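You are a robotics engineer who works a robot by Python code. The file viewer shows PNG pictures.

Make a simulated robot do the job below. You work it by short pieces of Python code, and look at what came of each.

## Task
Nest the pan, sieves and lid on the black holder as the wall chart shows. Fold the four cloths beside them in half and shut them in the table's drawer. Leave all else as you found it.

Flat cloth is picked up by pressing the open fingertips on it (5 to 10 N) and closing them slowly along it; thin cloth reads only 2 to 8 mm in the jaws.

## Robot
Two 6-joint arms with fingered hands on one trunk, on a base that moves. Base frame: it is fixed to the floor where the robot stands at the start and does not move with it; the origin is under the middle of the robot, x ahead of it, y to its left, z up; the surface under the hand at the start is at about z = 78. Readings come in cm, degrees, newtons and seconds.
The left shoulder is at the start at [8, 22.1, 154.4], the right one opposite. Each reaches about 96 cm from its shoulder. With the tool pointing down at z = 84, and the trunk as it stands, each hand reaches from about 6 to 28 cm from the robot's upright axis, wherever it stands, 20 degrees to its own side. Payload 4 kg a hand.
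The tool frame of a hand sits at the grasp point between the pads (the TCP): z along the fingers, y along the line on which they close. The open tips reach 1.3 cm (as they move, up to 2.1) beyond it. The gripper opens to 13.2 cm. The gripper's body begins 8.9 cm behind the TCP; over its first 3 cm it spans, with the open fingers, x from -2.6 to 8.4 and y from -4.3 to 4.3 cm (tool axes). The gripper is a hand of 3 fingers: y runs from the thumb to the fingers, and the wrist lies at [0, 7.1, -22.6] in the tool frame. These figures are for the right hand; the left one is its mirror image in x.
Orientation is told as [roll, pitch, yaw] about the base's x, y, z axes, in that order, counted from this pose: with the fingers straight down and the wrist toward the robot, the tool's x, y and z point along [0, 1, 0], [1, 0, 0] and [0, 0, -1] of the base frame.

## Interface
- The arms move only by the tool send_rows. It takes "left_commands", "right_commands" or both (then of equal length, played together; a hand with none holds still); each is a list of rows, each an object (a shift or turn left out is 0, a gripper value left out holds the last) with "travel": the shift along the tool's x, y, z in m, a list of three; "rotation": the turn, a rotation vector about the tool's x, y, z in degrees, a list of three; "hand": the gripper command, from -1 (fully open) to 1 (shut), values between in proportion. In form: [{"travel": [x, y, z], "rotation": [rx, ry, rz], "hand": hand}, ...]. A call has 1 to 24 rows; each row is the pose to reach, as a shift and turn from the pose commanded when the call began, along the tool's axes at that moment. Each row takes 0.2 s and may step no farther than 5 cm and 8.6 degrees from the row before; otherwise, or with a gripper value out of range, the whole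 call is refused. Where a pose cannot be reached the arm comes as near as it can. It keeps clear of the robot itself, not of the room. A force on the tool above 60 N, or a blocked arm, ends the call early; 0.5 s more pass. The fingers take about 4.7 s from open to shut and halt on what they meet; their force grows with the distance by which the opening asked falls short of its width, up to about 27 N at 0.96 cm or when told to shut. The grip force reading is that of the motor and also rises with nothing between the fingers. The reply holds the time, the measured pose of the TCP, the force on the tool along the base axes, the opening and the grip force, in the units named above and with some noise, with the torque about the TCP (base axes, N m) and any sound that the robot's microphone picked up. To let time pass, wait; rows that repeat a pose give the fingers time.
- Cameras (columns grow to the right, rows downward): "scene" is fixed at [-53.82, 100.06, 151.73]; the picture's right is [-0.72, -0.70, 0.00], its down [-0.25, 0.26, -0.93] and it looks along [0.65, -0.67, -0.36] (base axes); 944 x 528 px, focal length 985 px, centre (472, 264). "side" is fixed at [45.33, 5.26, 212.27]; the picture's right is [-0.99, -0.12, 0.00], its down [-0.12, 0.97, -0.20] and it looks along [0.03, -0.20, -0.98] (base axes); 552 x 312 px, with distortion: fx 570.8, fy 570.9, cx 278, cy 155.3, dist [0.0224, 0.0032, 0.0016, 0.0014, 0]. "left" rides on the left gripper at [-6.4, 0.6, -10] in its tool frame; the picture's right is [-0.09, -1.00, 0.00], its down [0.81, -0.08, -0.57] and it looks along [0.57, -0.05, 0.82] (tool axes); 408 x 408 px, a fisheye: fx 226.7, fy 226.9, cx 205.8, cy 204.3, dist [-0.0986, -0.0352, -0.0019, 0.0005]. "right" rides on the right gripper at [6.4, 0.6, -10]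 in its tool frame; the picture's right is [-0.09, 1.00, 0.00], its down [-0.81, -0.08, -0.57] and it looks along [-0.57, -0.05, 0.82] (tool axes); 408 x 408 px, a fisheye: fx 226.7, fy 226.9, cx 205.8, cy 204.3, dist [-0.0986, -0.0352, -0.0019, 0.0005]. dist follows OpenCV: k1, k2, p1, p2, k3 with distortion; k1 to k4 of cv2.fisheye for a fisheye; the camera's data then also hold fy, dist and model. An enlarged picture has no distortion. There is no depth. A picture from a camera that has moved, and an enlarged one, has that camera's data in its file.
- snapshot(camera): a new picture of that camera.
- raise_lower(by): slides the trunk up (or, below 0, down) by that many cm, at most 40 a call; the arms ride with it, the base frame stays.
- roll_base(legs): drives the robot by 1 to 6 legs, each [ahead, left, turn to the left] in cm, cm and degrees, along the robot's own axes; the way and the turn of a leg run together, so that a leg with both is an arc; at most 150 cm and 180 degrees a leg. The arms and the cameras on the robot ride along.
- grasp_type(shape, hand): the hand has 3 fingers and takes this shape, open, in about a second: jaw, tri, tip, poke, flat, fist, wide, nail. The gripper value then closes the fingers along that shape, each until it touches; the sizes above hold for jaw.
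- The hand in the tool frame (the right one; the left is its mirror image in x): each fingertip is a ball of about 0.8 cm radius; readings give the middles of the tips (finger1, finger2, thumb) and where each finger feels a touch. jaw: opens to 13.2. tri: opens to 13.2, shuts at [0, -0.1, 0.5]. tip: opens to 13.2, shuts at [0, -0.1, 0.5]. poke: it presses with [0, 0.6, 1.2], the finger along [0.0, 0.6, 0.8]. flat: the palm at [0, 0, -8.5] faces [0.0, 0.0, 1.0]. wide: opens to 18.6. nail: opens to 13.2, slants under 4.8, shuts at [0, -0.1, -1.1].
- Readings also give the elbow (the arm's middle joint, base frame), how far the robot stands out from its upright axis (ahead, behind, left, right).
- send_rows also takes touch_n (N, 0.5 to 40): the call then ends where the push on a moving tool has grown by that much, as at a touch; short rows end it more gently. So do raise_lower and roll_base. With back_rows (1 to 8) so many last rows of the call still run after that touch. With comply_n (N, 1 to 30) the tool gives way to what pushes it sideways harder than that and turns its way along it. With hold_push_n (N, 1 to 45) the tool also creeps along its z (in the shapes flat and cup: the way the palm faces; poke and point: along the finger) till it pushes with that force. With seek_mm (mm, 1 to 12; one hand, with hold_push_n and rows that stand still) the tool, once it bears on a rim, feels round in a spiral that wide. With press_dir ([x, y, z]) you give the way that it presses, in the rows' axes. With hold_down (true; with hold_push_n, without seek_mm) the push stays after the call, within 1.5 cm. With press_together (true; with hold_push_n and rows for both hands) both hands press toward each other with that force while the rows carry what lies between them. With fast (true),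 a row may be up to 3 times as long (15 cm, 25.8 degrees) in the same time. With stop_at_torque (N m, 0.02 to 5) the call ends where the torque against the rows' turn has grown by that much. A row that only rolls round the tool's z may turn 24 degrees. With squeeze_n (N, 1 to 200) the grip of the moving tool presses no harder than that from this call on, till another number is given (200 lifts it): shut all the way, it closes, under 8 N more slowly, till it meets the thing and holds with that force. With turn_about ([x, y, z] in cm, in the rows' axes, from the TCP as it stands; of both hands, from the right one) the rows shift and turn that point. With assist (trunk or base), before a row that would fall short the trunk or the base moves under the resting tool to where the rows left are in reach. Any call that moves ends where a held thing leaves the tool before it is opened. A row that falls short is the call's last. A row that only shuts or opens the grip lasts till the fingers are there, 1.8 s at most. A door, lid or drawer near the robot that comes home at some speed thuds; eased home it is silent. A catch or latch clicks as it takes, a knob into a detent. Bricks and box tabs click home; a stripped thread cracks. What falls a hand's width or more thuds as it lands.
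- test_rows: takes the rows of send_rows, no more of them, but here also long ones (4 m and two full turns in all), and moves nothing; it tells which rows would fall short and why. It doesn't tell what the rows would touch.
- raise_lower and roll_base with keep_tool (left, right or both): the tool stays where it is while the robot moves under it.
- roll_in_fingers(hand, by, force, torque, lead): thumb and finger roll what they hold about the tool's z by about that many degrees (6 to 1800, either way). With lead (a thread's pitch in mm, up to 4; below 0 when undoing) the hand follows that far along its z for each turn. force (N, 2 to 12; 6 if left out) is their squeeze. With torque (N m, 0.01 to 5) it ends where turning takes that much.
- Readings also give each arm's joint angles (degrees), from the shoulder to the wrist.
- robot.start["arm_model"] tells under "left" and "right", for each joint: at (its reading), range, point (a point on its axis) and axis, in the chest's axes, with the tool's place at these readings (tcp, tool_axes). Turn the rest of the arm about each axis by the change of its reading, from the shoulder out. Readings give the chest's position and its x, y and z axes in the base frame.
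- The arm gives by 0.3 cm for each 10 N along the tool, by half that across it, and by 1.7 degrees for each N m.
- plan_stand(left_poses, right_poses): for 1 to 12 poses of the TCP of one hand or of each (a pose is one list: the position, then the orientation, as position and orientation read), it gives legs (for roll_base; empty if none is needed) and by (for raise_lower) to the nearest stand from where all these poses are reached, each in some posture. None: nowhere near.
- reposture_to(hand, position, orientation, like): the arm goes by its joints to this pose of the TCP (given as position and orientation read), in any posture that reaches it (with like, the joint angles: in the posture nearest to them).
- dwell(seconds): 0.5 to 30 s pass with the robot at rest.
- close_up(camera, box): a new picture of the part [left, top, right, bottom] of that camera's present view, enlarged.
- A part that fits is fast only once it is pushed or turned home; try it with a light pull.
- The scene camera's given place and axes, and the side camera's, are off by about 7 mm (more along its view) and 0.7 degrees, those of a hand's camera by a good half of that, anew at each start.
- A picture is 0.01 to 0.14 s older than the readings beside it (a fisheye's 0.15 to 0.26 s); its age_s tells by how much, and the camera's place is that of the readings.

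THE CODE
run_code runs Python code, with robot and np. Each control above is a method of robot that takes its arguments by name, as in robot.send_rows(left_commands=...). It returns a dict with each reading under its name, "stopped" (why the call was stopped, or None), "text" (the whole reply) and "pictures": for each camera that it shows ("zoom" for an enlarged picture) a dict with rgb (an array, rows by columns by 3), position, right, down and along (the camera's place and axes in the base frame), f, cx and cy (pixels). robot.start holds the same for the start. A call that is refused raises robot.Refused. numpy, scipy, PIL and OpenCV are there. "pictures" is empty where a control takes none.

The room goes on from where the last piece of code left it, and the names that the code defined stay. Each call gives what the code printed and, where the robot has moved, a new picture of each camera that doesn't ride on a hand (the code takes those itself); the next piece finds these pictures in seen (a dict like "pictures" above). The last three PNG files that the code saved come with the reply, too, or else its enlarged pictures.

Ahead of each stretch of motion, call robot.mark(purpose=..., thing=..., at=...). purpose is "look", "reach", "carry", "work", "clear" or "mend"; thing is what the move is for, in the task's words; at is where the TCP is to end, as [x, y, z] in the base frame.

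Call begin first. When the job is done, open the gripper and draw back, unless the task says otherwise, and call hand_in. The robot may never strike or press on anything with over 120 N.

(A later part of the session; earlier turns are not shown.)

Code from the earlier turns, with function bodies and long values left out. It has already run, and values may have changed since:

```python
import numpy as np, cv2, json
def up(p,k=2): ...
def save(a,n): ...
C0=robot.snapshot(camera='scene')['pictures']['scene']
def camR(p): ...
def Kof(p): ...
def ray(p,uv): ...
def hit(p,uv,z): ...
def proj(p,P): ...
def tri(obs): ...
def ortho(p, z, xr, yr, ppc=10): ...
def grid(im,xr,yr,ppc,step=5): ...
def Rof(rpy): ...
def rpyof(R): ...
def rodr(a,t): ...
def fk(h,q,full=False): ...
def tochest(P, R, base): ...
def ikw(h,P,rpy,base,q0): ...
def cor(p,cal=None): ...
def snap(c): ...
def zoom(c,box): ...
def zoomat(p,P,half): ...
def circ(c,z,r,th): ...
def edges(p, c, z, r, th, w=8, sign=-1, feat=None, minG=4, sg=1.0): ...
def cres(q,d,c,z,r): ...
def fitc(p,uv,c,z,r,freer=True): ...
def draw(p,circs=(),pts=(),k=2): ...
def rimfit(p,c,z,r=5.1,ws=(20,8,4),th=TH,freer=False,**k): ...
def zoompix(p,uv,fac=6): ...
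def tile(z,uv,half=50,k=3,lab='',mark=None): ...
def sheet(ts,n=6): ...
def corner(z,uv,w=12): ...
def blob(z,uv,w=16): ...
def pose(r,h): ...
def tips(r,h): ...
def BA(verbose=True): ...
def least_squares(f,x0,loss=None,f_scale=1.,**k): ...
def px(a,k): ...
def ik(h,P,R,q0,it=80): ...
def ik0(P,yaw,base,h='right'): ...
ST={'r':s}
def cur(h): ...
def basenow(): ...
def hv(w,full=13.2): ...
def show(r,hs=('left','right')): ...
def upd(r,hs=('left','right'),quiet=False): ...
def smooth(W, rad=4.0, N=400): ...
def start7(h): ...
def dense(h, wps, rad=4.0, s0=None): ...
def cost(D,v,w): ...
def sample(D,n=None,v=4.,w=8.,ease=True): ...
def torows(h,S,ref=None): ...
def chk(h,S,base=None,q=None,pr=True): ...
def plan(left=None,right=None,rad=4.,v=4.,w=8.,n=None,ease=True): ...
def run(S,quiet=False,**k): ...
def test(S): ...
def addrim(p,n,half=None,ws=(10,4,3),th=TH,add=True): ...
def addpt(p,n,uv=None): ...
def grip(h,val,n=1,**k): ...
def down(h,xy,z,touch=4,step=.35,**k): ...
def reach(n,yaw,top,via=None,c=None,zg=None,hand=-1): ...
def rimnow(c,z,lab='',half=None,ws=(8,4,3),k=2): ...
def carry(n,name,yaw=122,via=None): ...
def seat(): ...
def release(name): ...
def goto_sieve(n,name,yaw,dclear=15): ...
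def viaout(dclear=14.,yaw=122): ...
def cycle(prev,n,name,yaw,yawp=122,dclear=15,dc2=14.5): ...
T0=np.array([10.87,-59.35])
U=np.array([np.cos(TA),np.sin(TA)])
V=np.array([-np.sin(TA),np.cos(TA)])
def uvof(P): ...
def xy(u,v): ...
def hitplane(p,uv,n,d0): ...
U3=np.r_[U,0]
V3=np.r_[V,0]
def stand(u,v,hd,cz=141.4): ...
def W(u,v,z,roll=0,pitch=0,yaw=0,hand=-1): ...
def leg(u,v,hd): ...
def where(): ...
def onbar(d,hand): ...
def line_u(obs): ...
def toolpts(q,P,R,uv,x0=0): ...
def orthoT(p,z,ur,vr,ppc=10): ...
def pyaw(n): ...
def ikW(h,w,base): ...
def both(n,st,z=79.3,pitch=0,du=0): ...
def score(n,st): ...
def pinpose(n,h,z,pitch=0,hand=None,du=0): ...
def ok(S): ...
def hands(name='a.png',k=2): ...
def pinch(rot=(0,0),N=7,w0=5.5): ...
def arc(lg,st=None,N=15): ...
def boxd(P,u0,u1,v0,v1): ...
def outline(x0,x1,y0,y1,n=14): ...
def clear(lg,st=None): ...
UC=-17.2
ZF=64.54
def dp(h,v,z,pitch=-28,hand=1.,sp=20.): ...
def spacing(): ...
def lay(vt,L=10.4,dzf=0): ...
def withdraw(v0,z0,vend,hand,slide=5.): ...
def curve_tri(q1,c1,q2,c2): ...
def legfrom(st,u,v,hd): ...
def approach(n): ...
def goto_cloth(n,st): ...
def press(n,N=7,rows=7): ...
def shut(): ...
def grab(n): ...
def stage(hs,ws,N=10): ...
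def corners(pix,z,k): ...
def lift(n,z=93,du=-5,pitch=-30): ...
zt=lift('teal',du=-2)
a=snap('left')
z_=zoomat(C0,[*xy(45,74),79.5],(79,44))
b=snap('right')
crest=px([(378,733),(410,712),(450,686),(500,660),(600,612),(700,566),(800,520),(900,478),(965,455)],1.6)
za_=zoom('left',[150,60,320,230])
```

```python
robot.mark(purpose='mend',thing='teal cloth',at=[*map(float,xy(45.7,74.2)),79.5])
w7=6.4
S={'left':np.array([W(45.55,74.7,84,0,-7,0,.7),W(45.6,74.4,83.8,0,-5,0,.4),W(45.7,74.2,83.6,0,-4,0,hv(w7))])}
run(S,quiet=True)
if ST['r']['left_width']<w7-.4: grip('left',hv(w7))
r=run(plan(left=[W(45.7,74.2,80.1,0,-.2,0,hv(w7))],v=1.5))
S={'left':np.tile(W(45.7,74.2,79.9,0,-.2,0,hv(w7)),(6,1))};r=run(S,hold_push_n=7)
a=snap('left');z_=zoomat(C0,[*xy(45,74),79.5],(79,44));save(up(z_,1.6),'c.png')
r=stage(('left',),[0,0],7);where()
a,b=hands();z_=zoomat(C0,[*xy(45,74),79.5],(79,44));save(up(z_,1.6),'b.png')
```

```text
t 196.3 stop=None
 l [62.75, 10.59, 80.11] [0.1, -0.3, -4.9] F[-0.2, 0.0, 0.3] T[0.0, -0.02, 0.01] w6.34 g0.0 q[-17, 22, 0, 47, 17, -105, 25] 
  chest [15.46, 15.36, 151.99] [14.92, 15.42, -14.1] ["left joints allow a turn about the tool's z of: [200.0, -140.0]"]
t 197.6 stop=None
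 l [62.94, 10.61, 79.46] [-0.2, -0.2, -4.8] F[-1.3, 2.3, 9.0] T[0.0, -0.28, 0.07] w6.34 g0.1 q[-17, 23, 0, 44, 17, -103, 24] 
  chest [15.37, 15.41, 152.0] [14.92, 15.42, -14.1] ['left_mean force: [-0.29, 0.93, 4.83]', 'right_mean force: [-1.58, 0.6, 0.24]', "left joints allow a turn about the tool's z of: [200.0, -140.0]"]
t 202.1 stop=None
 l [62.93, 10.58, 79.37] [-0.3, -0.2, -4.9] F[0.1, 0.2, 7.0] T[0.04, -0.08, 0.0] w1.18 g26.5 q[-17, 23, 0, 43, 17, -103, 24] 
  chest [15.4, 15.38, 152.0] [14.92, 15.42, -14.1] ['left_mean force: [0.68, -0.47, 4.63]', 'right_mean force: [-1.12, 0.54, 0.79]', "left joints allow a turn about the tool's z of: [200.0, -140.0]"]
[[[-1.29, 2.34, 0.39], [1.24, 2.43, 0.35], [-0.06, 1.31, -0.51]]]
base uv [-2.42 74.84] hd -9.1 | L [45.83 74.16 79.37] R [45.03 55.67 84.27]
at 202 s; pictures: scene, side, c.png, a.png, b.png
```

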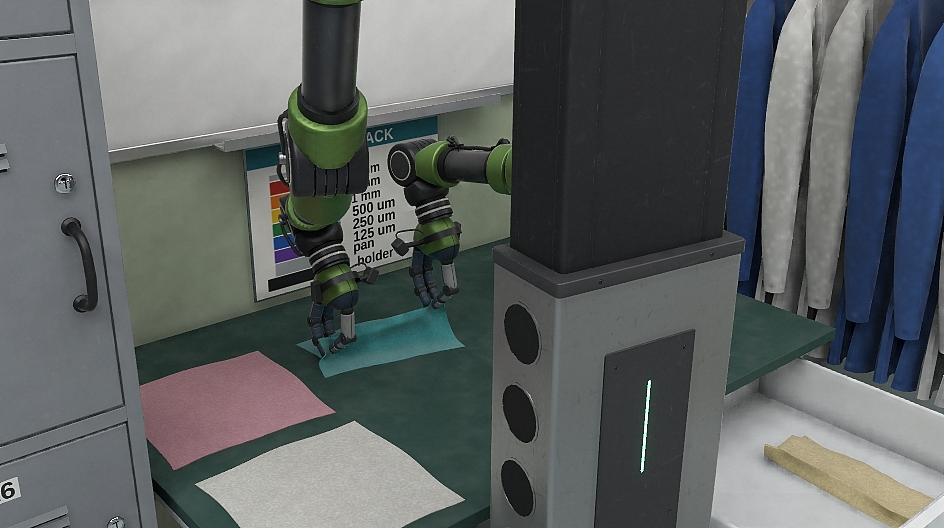

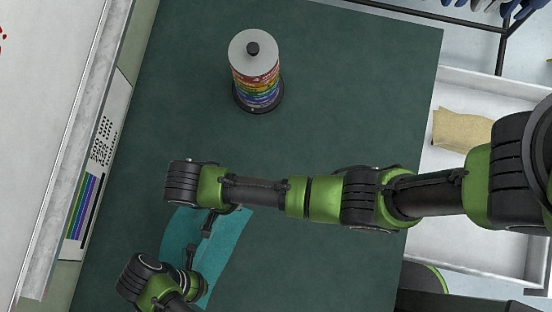

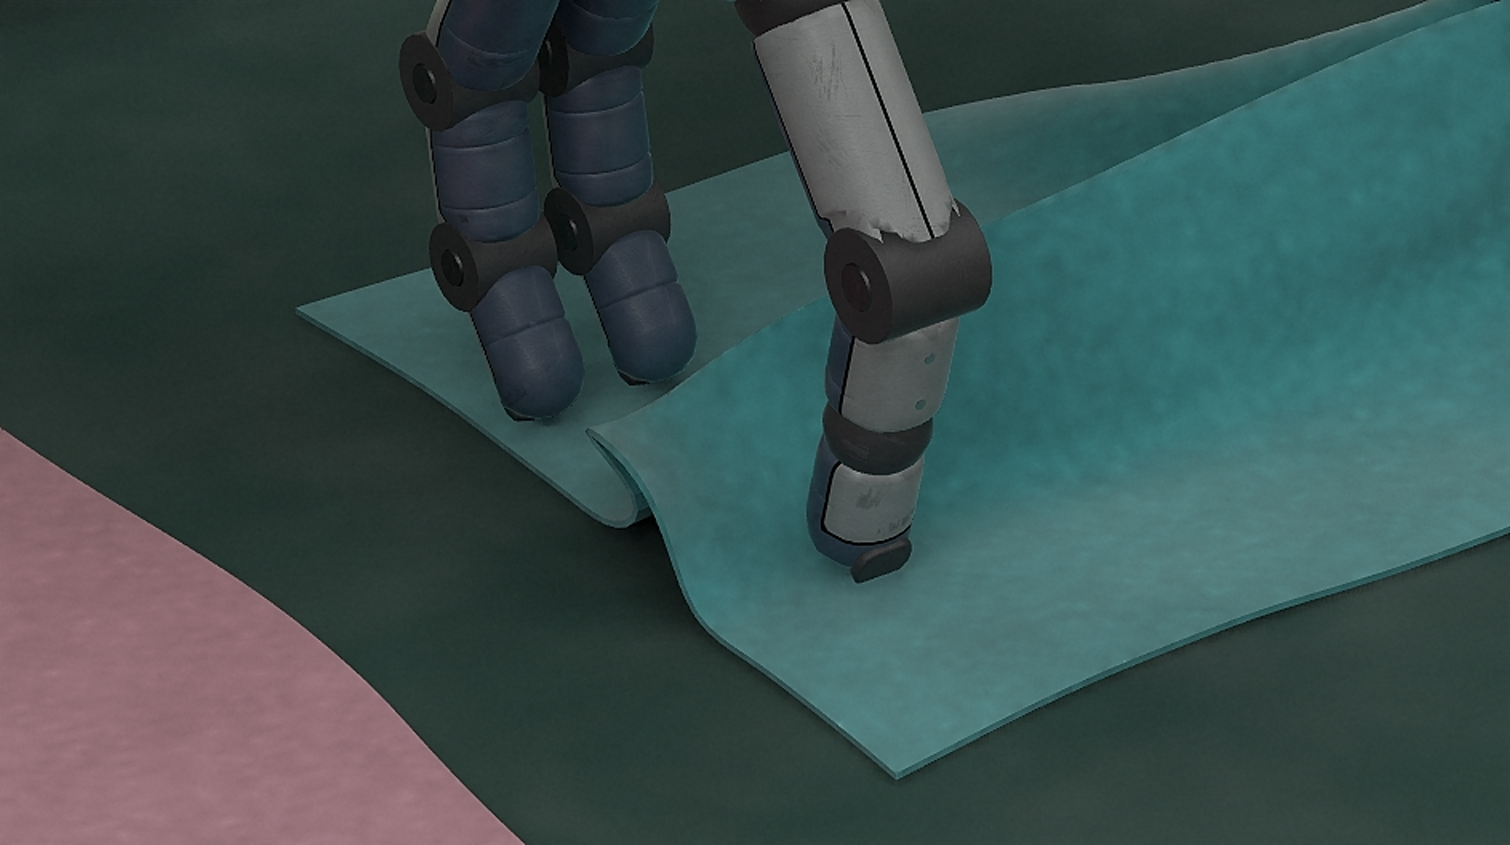

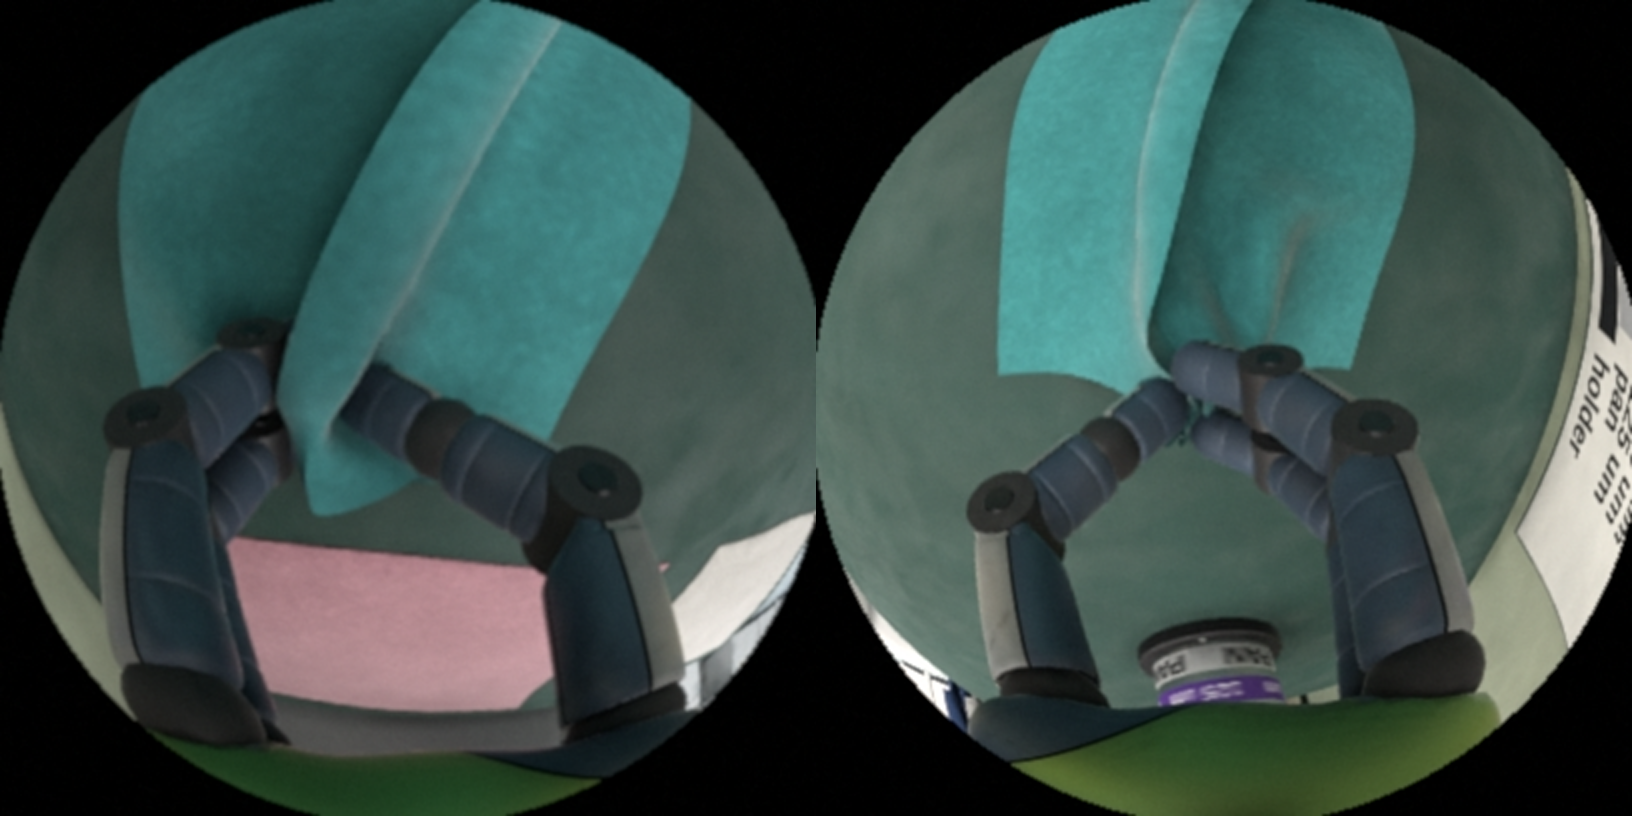

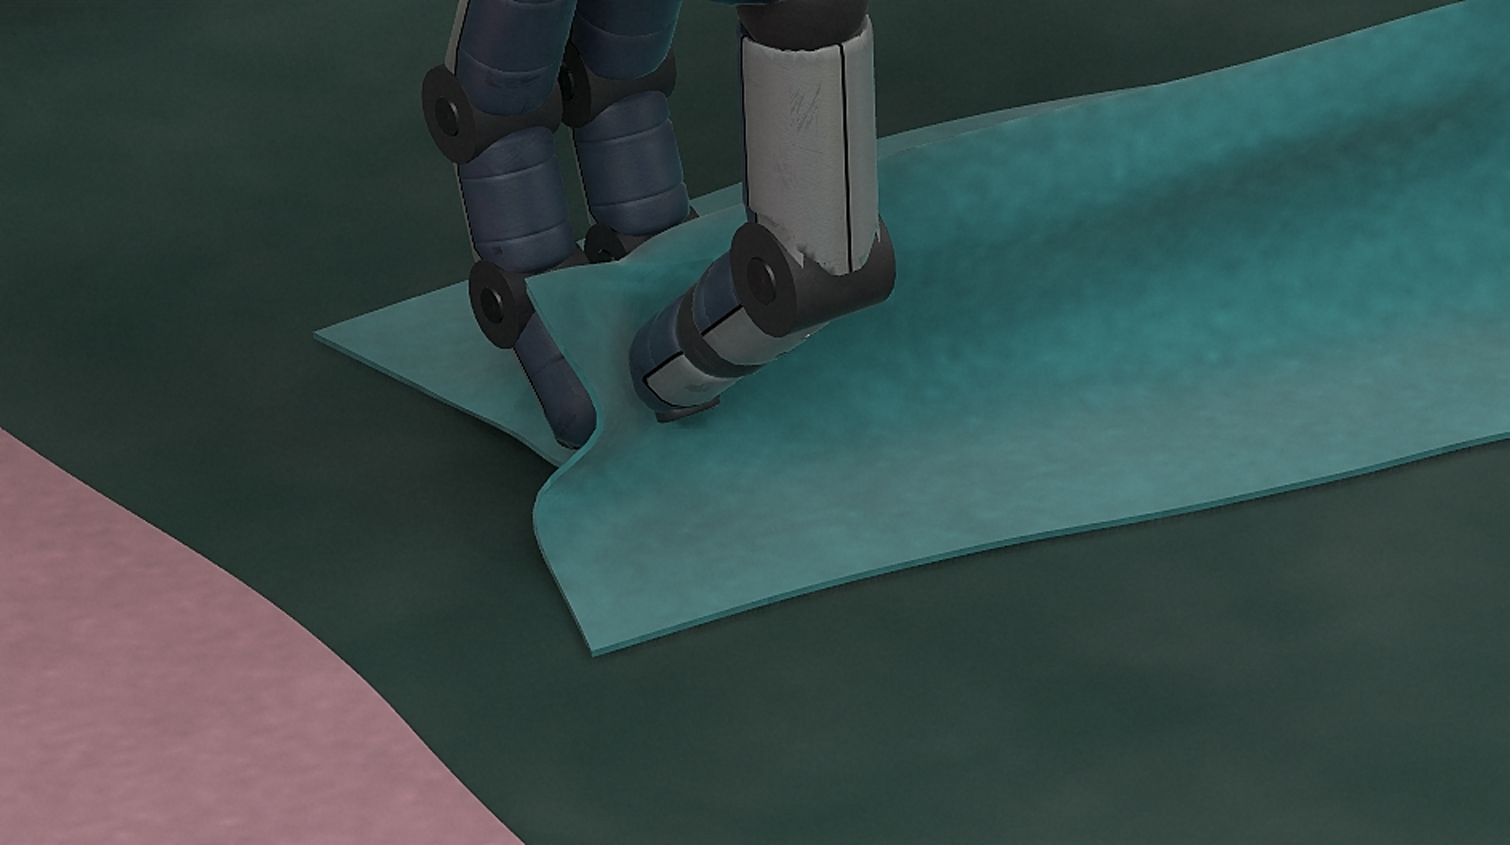

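```python
def yoff(h):
    t=np.array(ST['r'][h+'_fingertips']);return ((t[0,1]+t[1,1])/2+t[2,1])/2
def pp(h):
    P,R=cur(h);return P+R[:,1]*yoff(h)
def frompinch(h,w):
    w=np.array(w,float);w[:3]-=Rof(w[3:6])[:,1]*yoff(h);return w
def lift(n,z=93,du=-2,pitch=-30,sp=None):
    a,b=uvof(pp('left'))[0],uvof(pp('right'))[0];c=(a+b)/2;sp=sp or np.linalg.norm((a-b)[:2]);yw=pyaw(n);d=np.array([-np.sin(np.radians(yw)),np.cos(np.radians(yw))])
    wp={}
    for h,sg,p0 in(('left',1,a),('right',-1,b)):
        e=c[:2]+sg*d*sp/2+[du,0];z1=max(82.5,min(a[2],b[2])+3,p0[2]+.5);m=p0[:2]+(e-p0[:2])*.25
        wp[h]=[frompinch(h,W(*m,z1,0,-8-(z1-82.5)*2,yw,1.)),frompinch(h,W(*e,z,0,pitch,yw,1.))]
    cc=(wp['left'][1]+wp['right'][1])/2;robot.mark(purpose='work',thing=n+' cloth',at=[float(x) for x in cc[:3]])
    S=plan(**wp,v=1.5,w=5,rad=2)
    for h in S: chk(h,S[h])
    print('spacing',sp)
    if not ok(S): return
    r=run(S);print(r['left_fingertips'],r['right_fingertips']);where();hands()
    z=zoomat(C0,cc[:3]-[0,0,6],(130,73));save(up(z,1.6),'b.png');return z
zt=lift('teal',sp=19.2,pitch=-32)
```

```text
left margins [11, 9, 8, 8, 8, 9, 9, 10, 11, 11] [ -29.   -6.    0.  103.    5. -104.   39.]
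right margins [4, 4, 4, 4, 4, 5, 6, 6, 7, 7] [ -14.   -2.    0.  102.    1. -108.    5.]
spacing 19.2
every row is in reach
t 205.1 stop=None
 l [59.26, 11.28, 91.87] [0.1, -31.8, -5.0] F[-0.5, 0.4, 1.3] T[-0.1, 0.01, -0.05] w1.02 g27.1 q[-28, -6, 0, 104, 5, -104, 39]
 r [60.22, -8.09, 93.51] [0.1, -32.0, -4.8] F[-1.9, 1.1, 0.8] T[-0.1, -0.22, -0.08] w0.80 g27.4 q[-15, -2, 0, 102, 1, -108, 6] 
  chest [15.3, 15.4, 151.99] [14.92, 15.42, -14.1] ["left joints allow a turn about the tool's z of: [220.0, -120.0]", "right joints allow a turn about the tool's z of: [160.0, -170.0]"]
[[-1.23, 2.15, 0.42], [1.21, 2.24, 0.45], [-0.06, 1.31, -0.51]] [[1.26, -0.35, 0.23], [-1.25, -0.23, 0.28], [-0.02, -1.76, 0.18]]
base uv [-2.42 74.84] hd -9.1 | L [42.12 74.54 91.87] R [44.74 55.33 93.51]
at 205 s; pictures: scene, side, a.png, b.png
```

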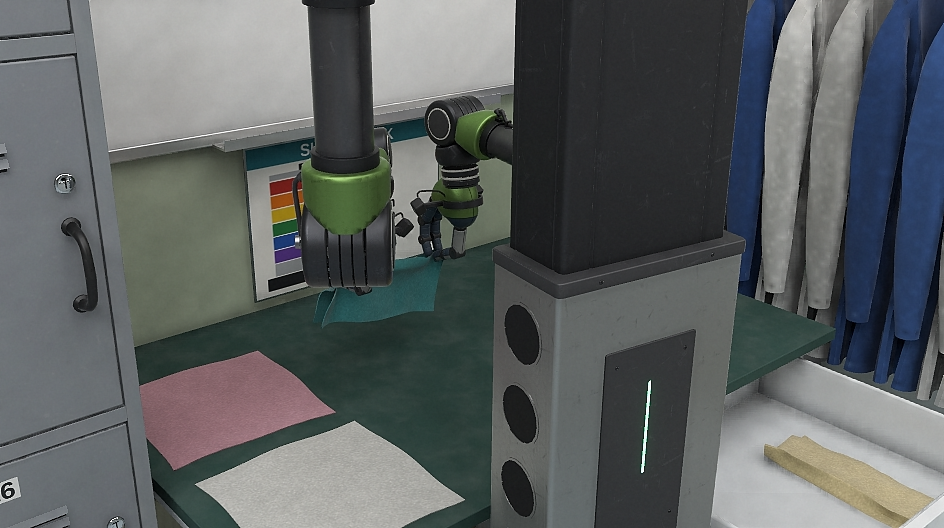

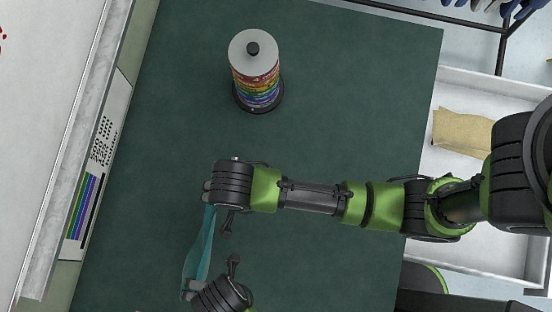

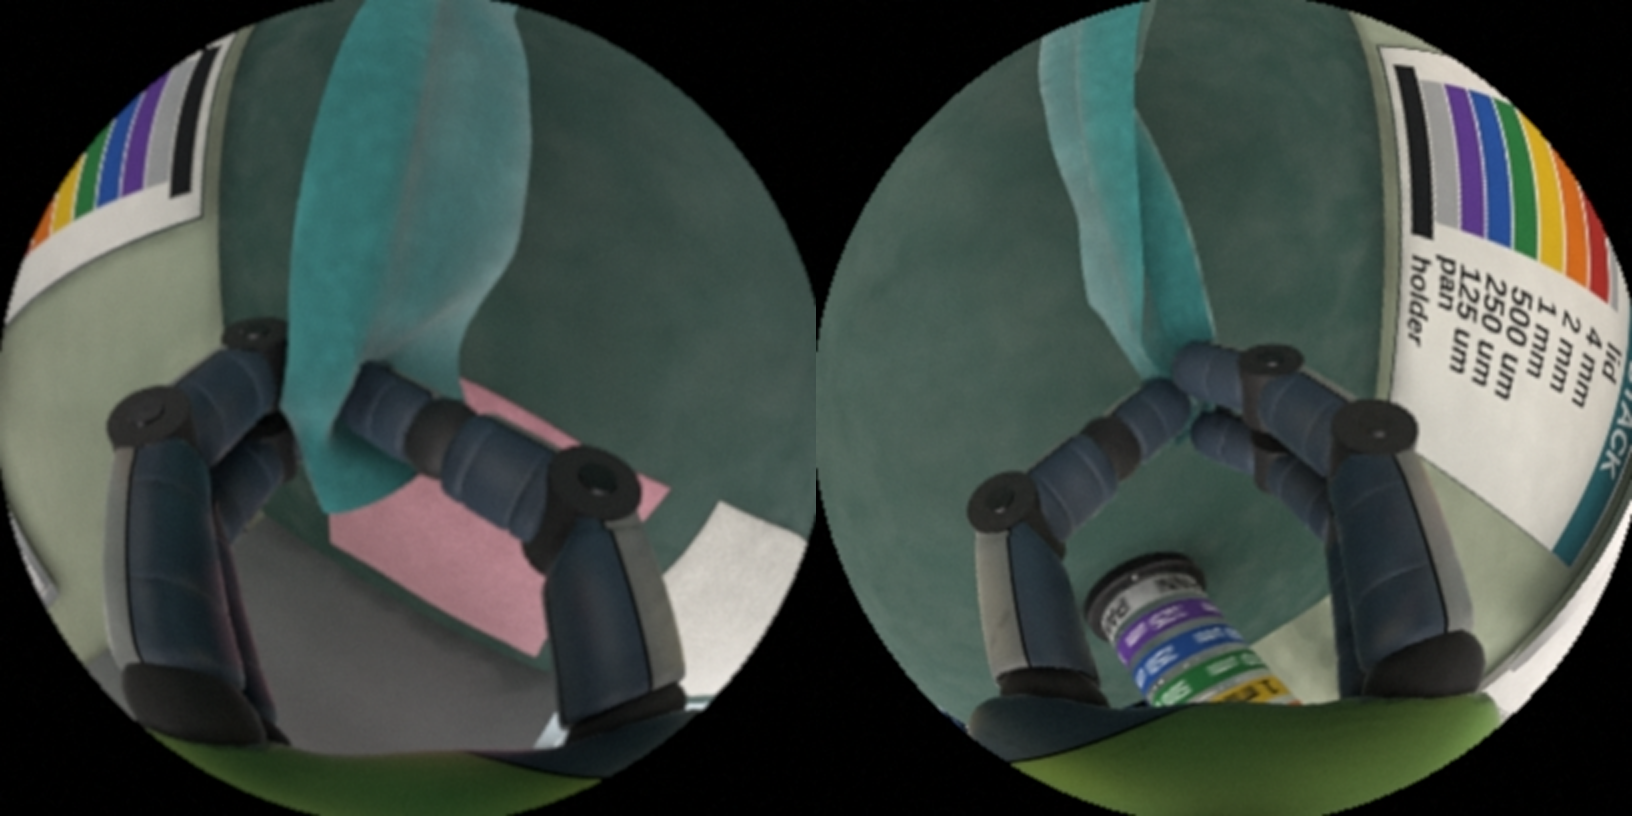

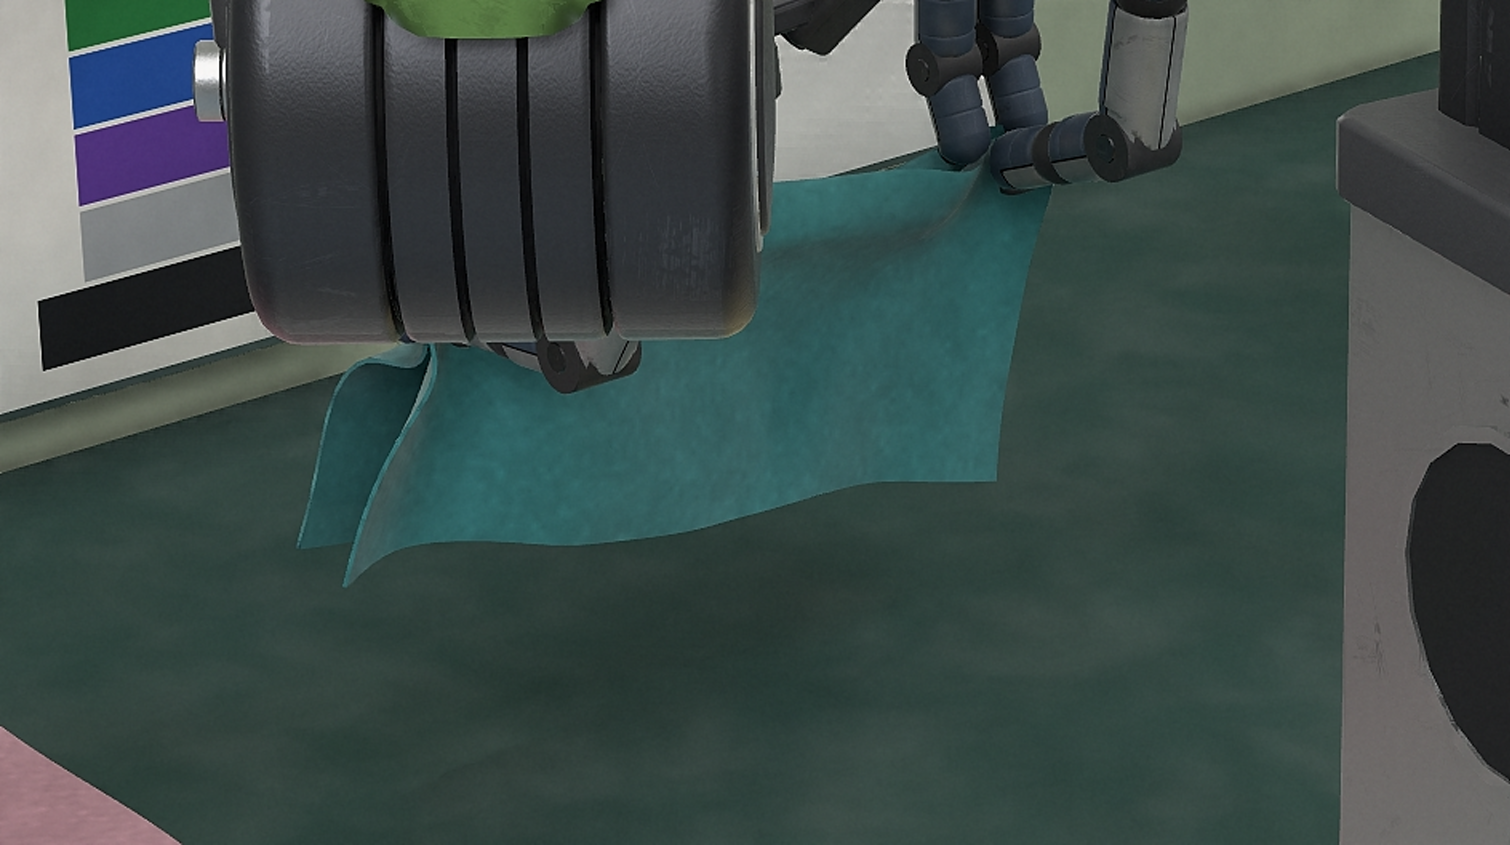

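```python
q=cor(zt);a,b=snap('left'),snap('right');sd=snap('side')
print('right bottom',uvof(hitplane(q,px([(996,481)],1.6),V3,T0@V+53.2)),'tri',tri([(q,px((996,481),1.6)),(cor(b),px((1088-816,302),2))]))
print('left bottom',uvof(hitplane(q,px([(344,586),(298,548),(345,372),(432,346)],1.6),V3,T0@V+77.3)))
print('mid',uvof(hitplane(q,px([(420,544),(580,545),(720,525),(870,483)],1.6),U3,T0@U+43.5)))
print(uvof(pp('left')),uvof(pp('right')))
za_=zoom('left',[110,0,310,270]);zb_=zoom('right',[90,0,250,230]);save(np.hstack([up(za_),up(zb_)]),'a.png')
save(up(zoom('side',[160,170,270,312]),3),'b.png')
```

```text
right bottom [[47.22 53.2  80.37]] tri (array([59.77, -7.82, 82.07]), [0.01, 0.01])
left bottom [[45.85 77.3  84.64]
 [48.16 77.3  84.97]
 [45.2  77.3  91.26]
 [40.81 77.3  93.45]]
mid [[43.5  76.27 86.44]
 [43.5  71.04 84.85]
 [43.5  66.24 84.05]
 [43.5  60.85 83.8 ]]
[[43.6  74.54 92.79]] [[43.87 55.32 92.97]]
at 205 s; pictures: a.png, b.png
```

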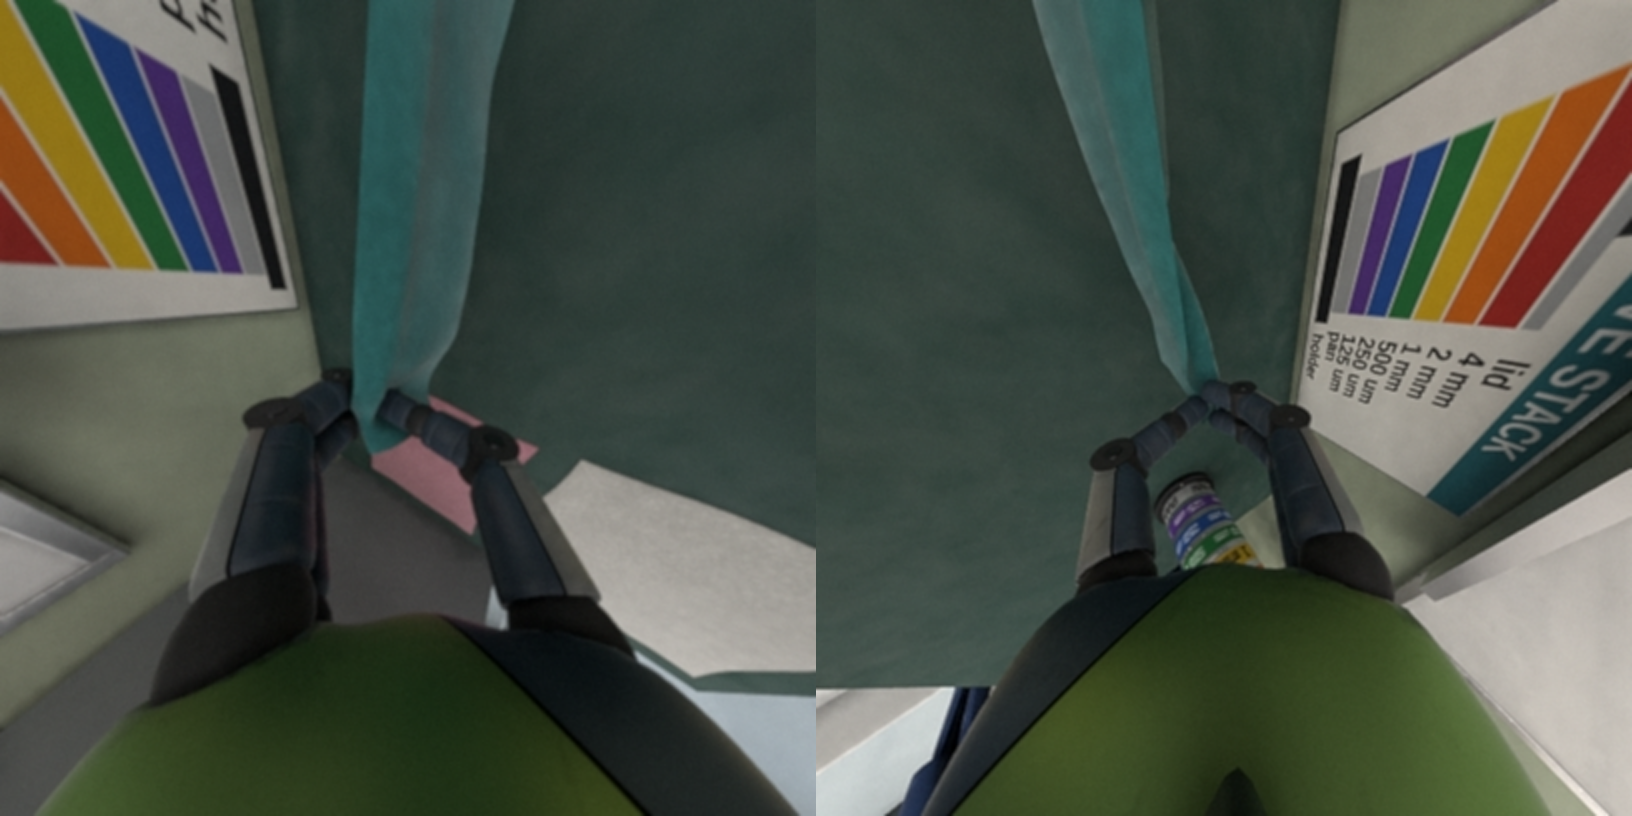

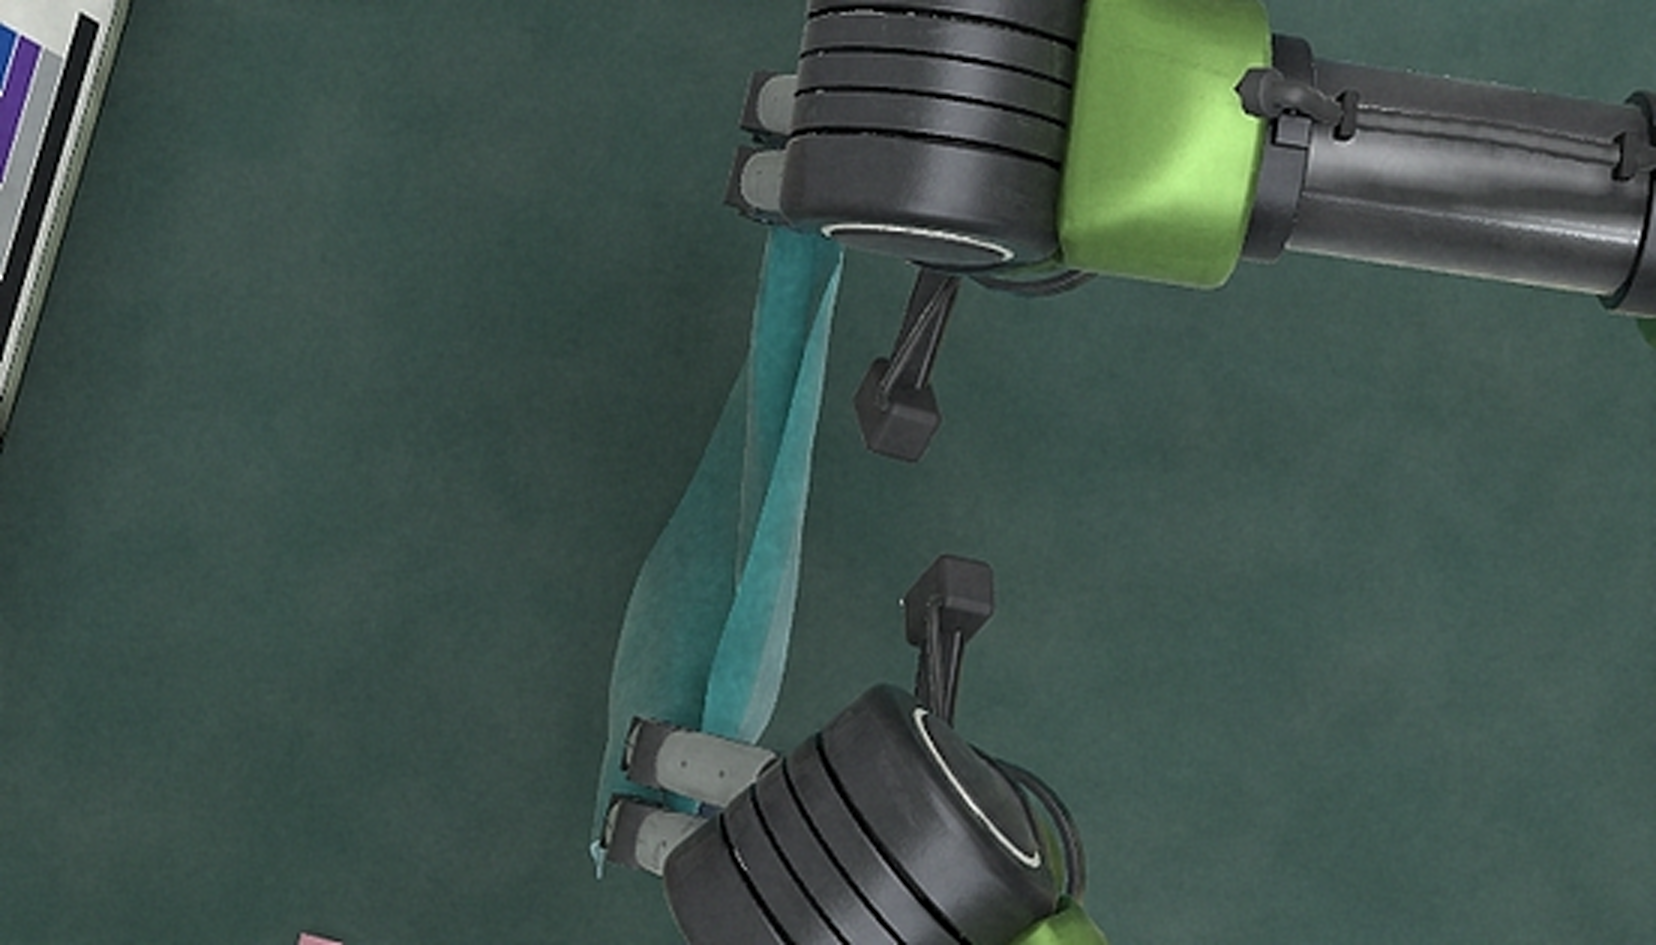

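```python
def lay(vt,L,dzf=0,sp=None,vend=12.2,pend=-25,zend=2.85):
    sp=sp or float(np.linalg.norm((pp('left')-pp('right'))[:2]));zf=ZF+dzf;S={};S1={}
    def P_(h,v,z,p): return frompinch(h,dp(h,v,z,p,sp=sp))
    S1=plan(**{h:[P_(h,vt,zf+L[h]+4.5,-28),P_(h,vt+.3,zf+L[h]+1,-28)] for h in L},v=2.6,w=5,rad=3,ease=False)
    for h in L:
        d=L[h]-10.7
        wp=[P_(h,vt+1.4,zf+L[h]-.4,-28),P_(h,vt+4.4+.45*d,zf+9.1+.88*d,-28),P_(h,vt+8.8+.8*d,zf+5.3+.55*d,-27),P_(h,vt+vend+d,0,pend)]
        wp[-1][2]=zf+zend
        S[h]=np.vstack([S1[h],sample(dense(h,wp,1.5,S1[h][-1]),13,ease=False)]);chk(h,S[h])
    return S
def todrawer(n,st,vt,L,**k):
    robot.mark(purpose='carry',thing=n+' cloth',at=[*map(float,xy(UC,vt+12)),67.4])
    clear(leg(*st));r=upd(robot.roll_base(legs=[leg(*st)]));where()
    if r['stopped'] or min(r['left_grasp_force'],r['right_grasp_force'])<20 or min(r['left_width'],r['right_width'])<.2: hands();return r
    S=lay(vt,L,**k)
    if ok(S): r=run(S);where()
    hands();save(up(zoom('scene',[745,400,944,528]),1.8),'b.png');return r
clear(leg(-19,75,-86))
r=todrawer('teal',(-19,75,-86),29.8,{'left':8.4,'right':10.9})
```

```text
leg [-12.2 -13.1 -76.9] clear col-drawer 5.6 col-table 4.8 base-leg 11.5 hand-stack 11.7 hand-locker 40.1
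leg [-12.2 -13.1 -76.9] clear col-drawer 5.6 col-table 4.8 base-leg 11.5 hand-stack 11.7 hand-locker 40.1
t 209.2 stop=None
 l [4.74, -26.99, 91.86] [0.1, -31.7, -81.8] F[-0.1, 1.0, 1.8] T[-0.04, 0.09, -0.03] w0.99 g27.0 q[-28, -6, 0, 104, 5, -104, 39]
 r [-13.95, -32.35, 93.48] [0.1, -32.0, -81.6] F[1.0, 3.3, 0.5] T[-0.45, 0.03, -0.08] w0.77 g27.3 q[-15, -2, 0, 102, 1, -108, 5] 
  chest [-1.25, 16.76, 151.99] [-1.02, 16.49, -90.9] []
base uv [-18.39  74.53] hd -86.0 | L [-8.9  31.71 91.86] R [-27.06  24.76  93.48]
left margins [14, 18, 21, 24, 27, 31, 35, 40, 41, 42, 43, 44, 45, 46, 47, 48, 48, 49, 49, 48, 48] [-30.  -3.   0.  56.   7. -67.  22.]
right margins [10, 13, 16, 19, 22, 25, 28, 32, 34, 35, 36, 37, 38, 39, 41, 42, 44, 45, 46, 47, 49] [-28.  -6.   0.  59.   9. -66.  28.]
every row is in reach
t 214.2 stop=None
 l [6.87, -17.6, 67.44] [0.1, -25.1, -95.0] F[-0.6, 0.3, 1.3] T[0.06, 0.04, -0.02] w0.99 g27.5 q[-30, -4, 0, 57, 7, -67, 22]
 r [-12.32, -15.91, 67.48] [0.1, -25.2, -95.1] F[1.4, 2.3, 0.8] T[-0.41, 0.0, -0.03] w0.70 g27.0 q[-28, -6, 0, 60, 9, -66, 28] 
  chest [-1.3, 16.87, 151.99] [-1.02, 16.49, -90.9] ["left joints allow a turn about the tool's z of: [210.0, -120.0]", "right joints allow a turn about the tool's z of: [100.0, -220.0]"]
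base uv [-18.39  74.53] hd -86.0 | L [-7.59 41.25 67.44] R [-26.85  41.28  67.48]
at 214 s; pictures: scene, side, a.png, b.png
```

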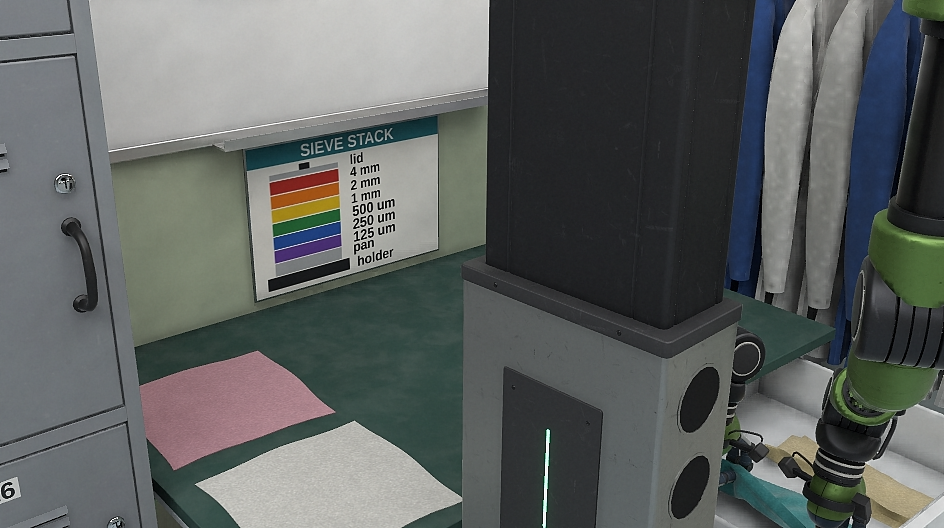

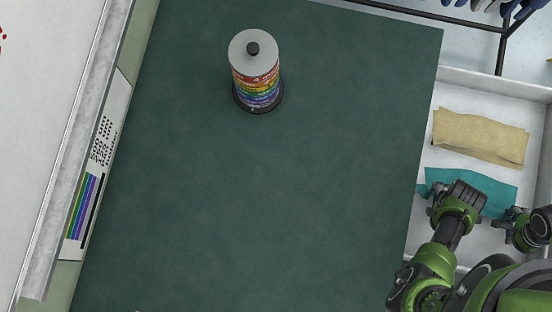

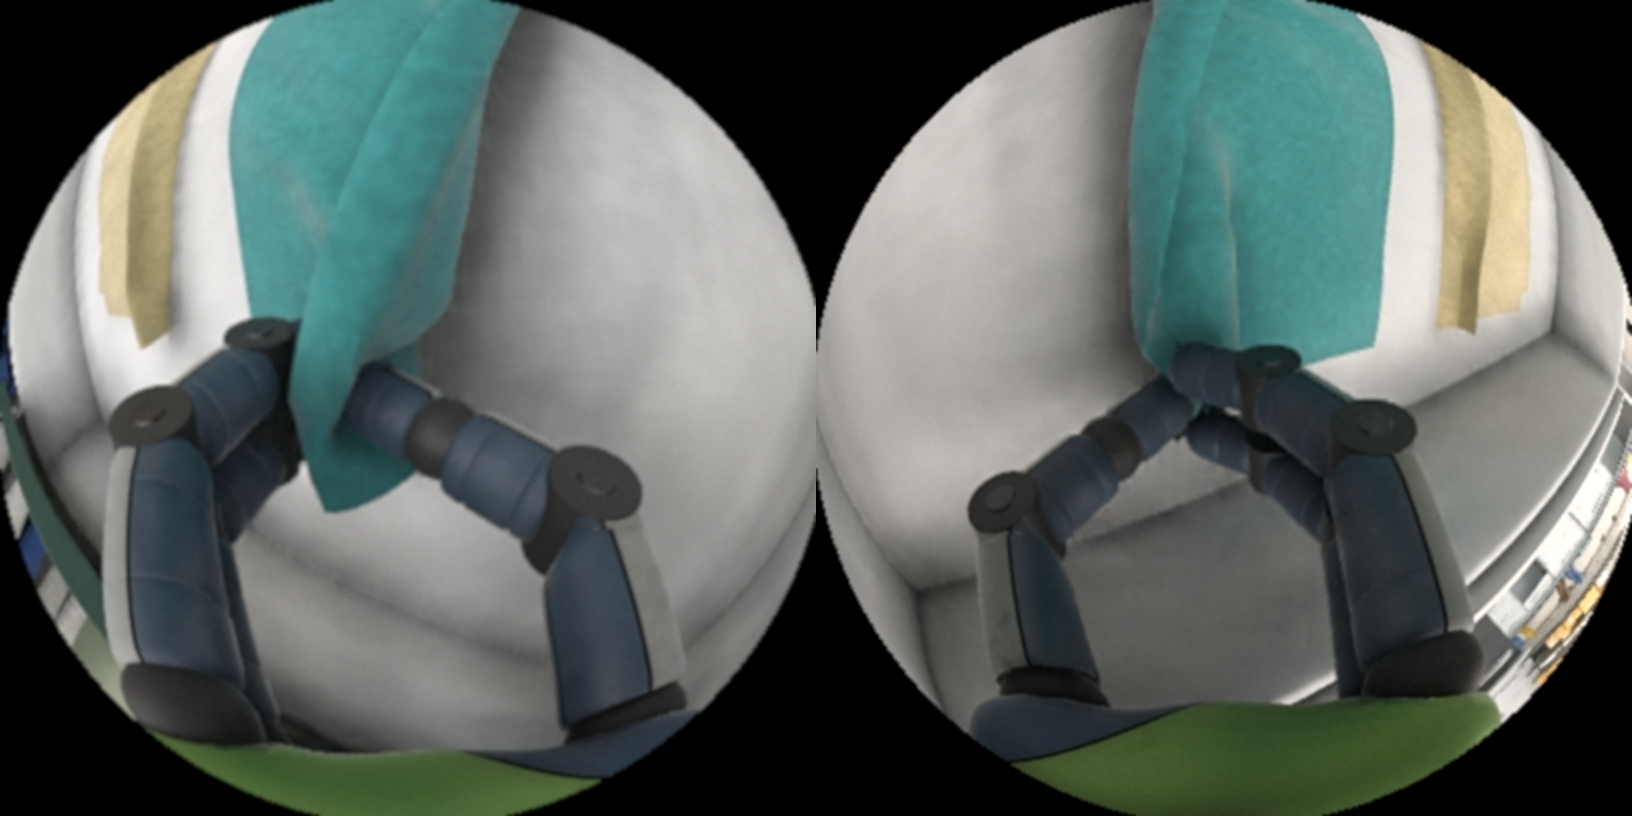

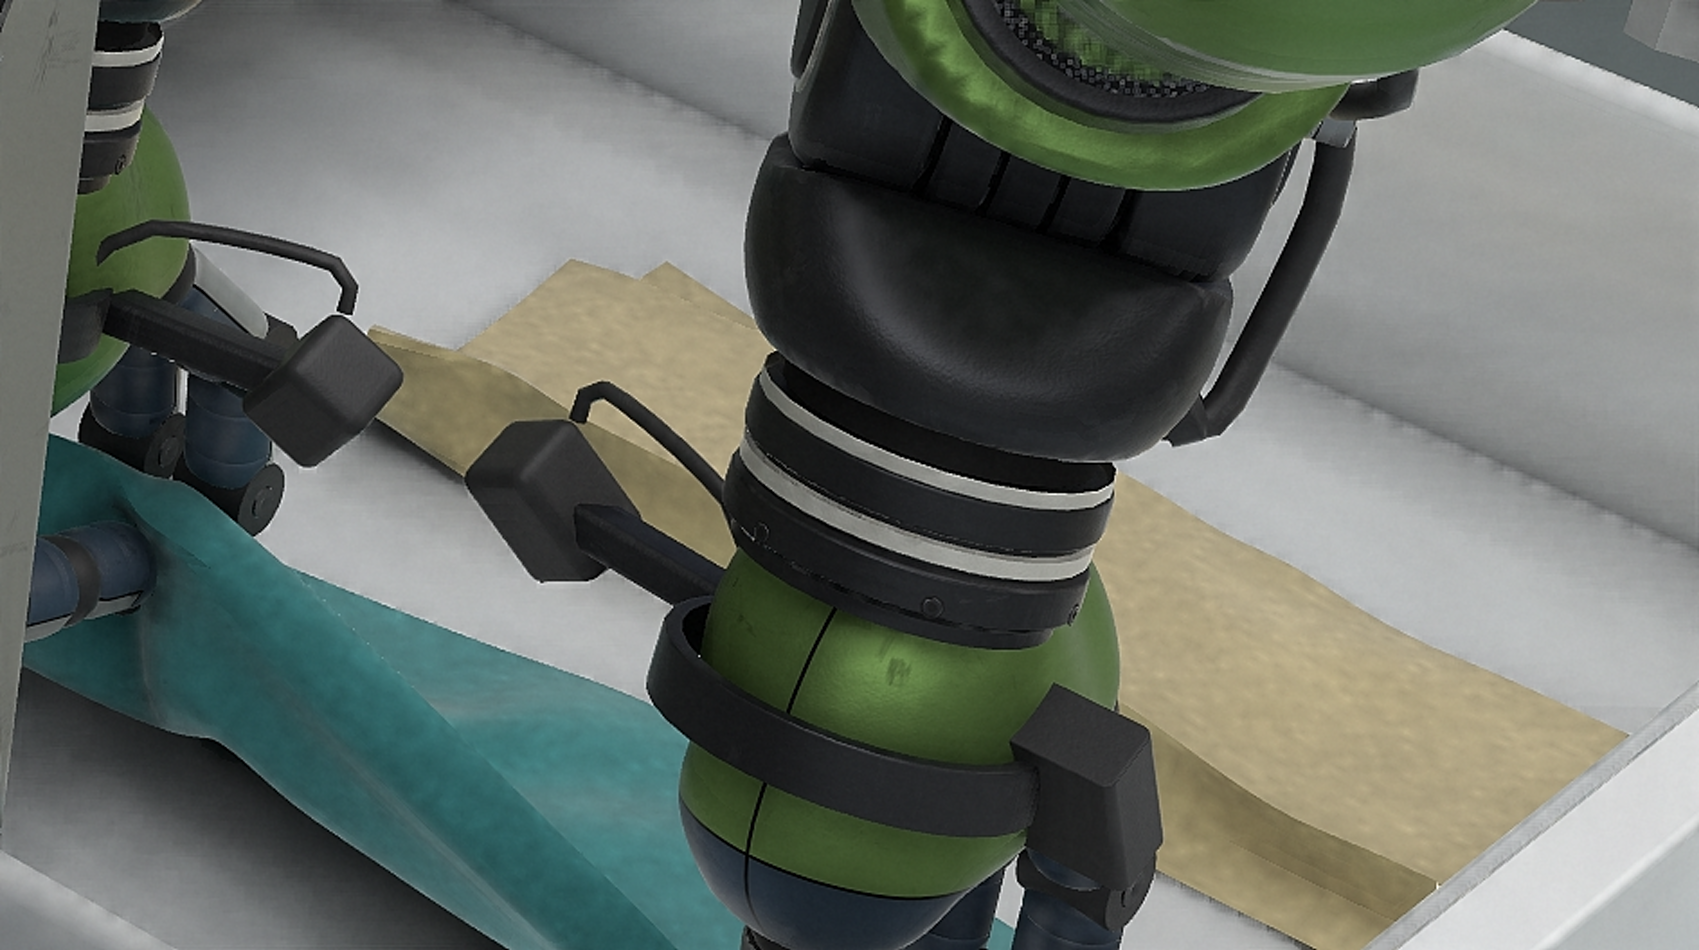

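```python
zz=zoom('side',[410,150,530,235]);save(up(zz,3),'a.png')
ur=(-36,2);vr=(5,60)
save(grid(orthoT(zz,65,ur,vr,20),ur,vr,20),'b.png')
save(np.hstack([up(zoom('left',[110,130,240,270])),up(zoom('left',[150,20,290,180]))]),'c.png')
```

```text
at 214 s; pictures: a.png, b.png, c.png
```

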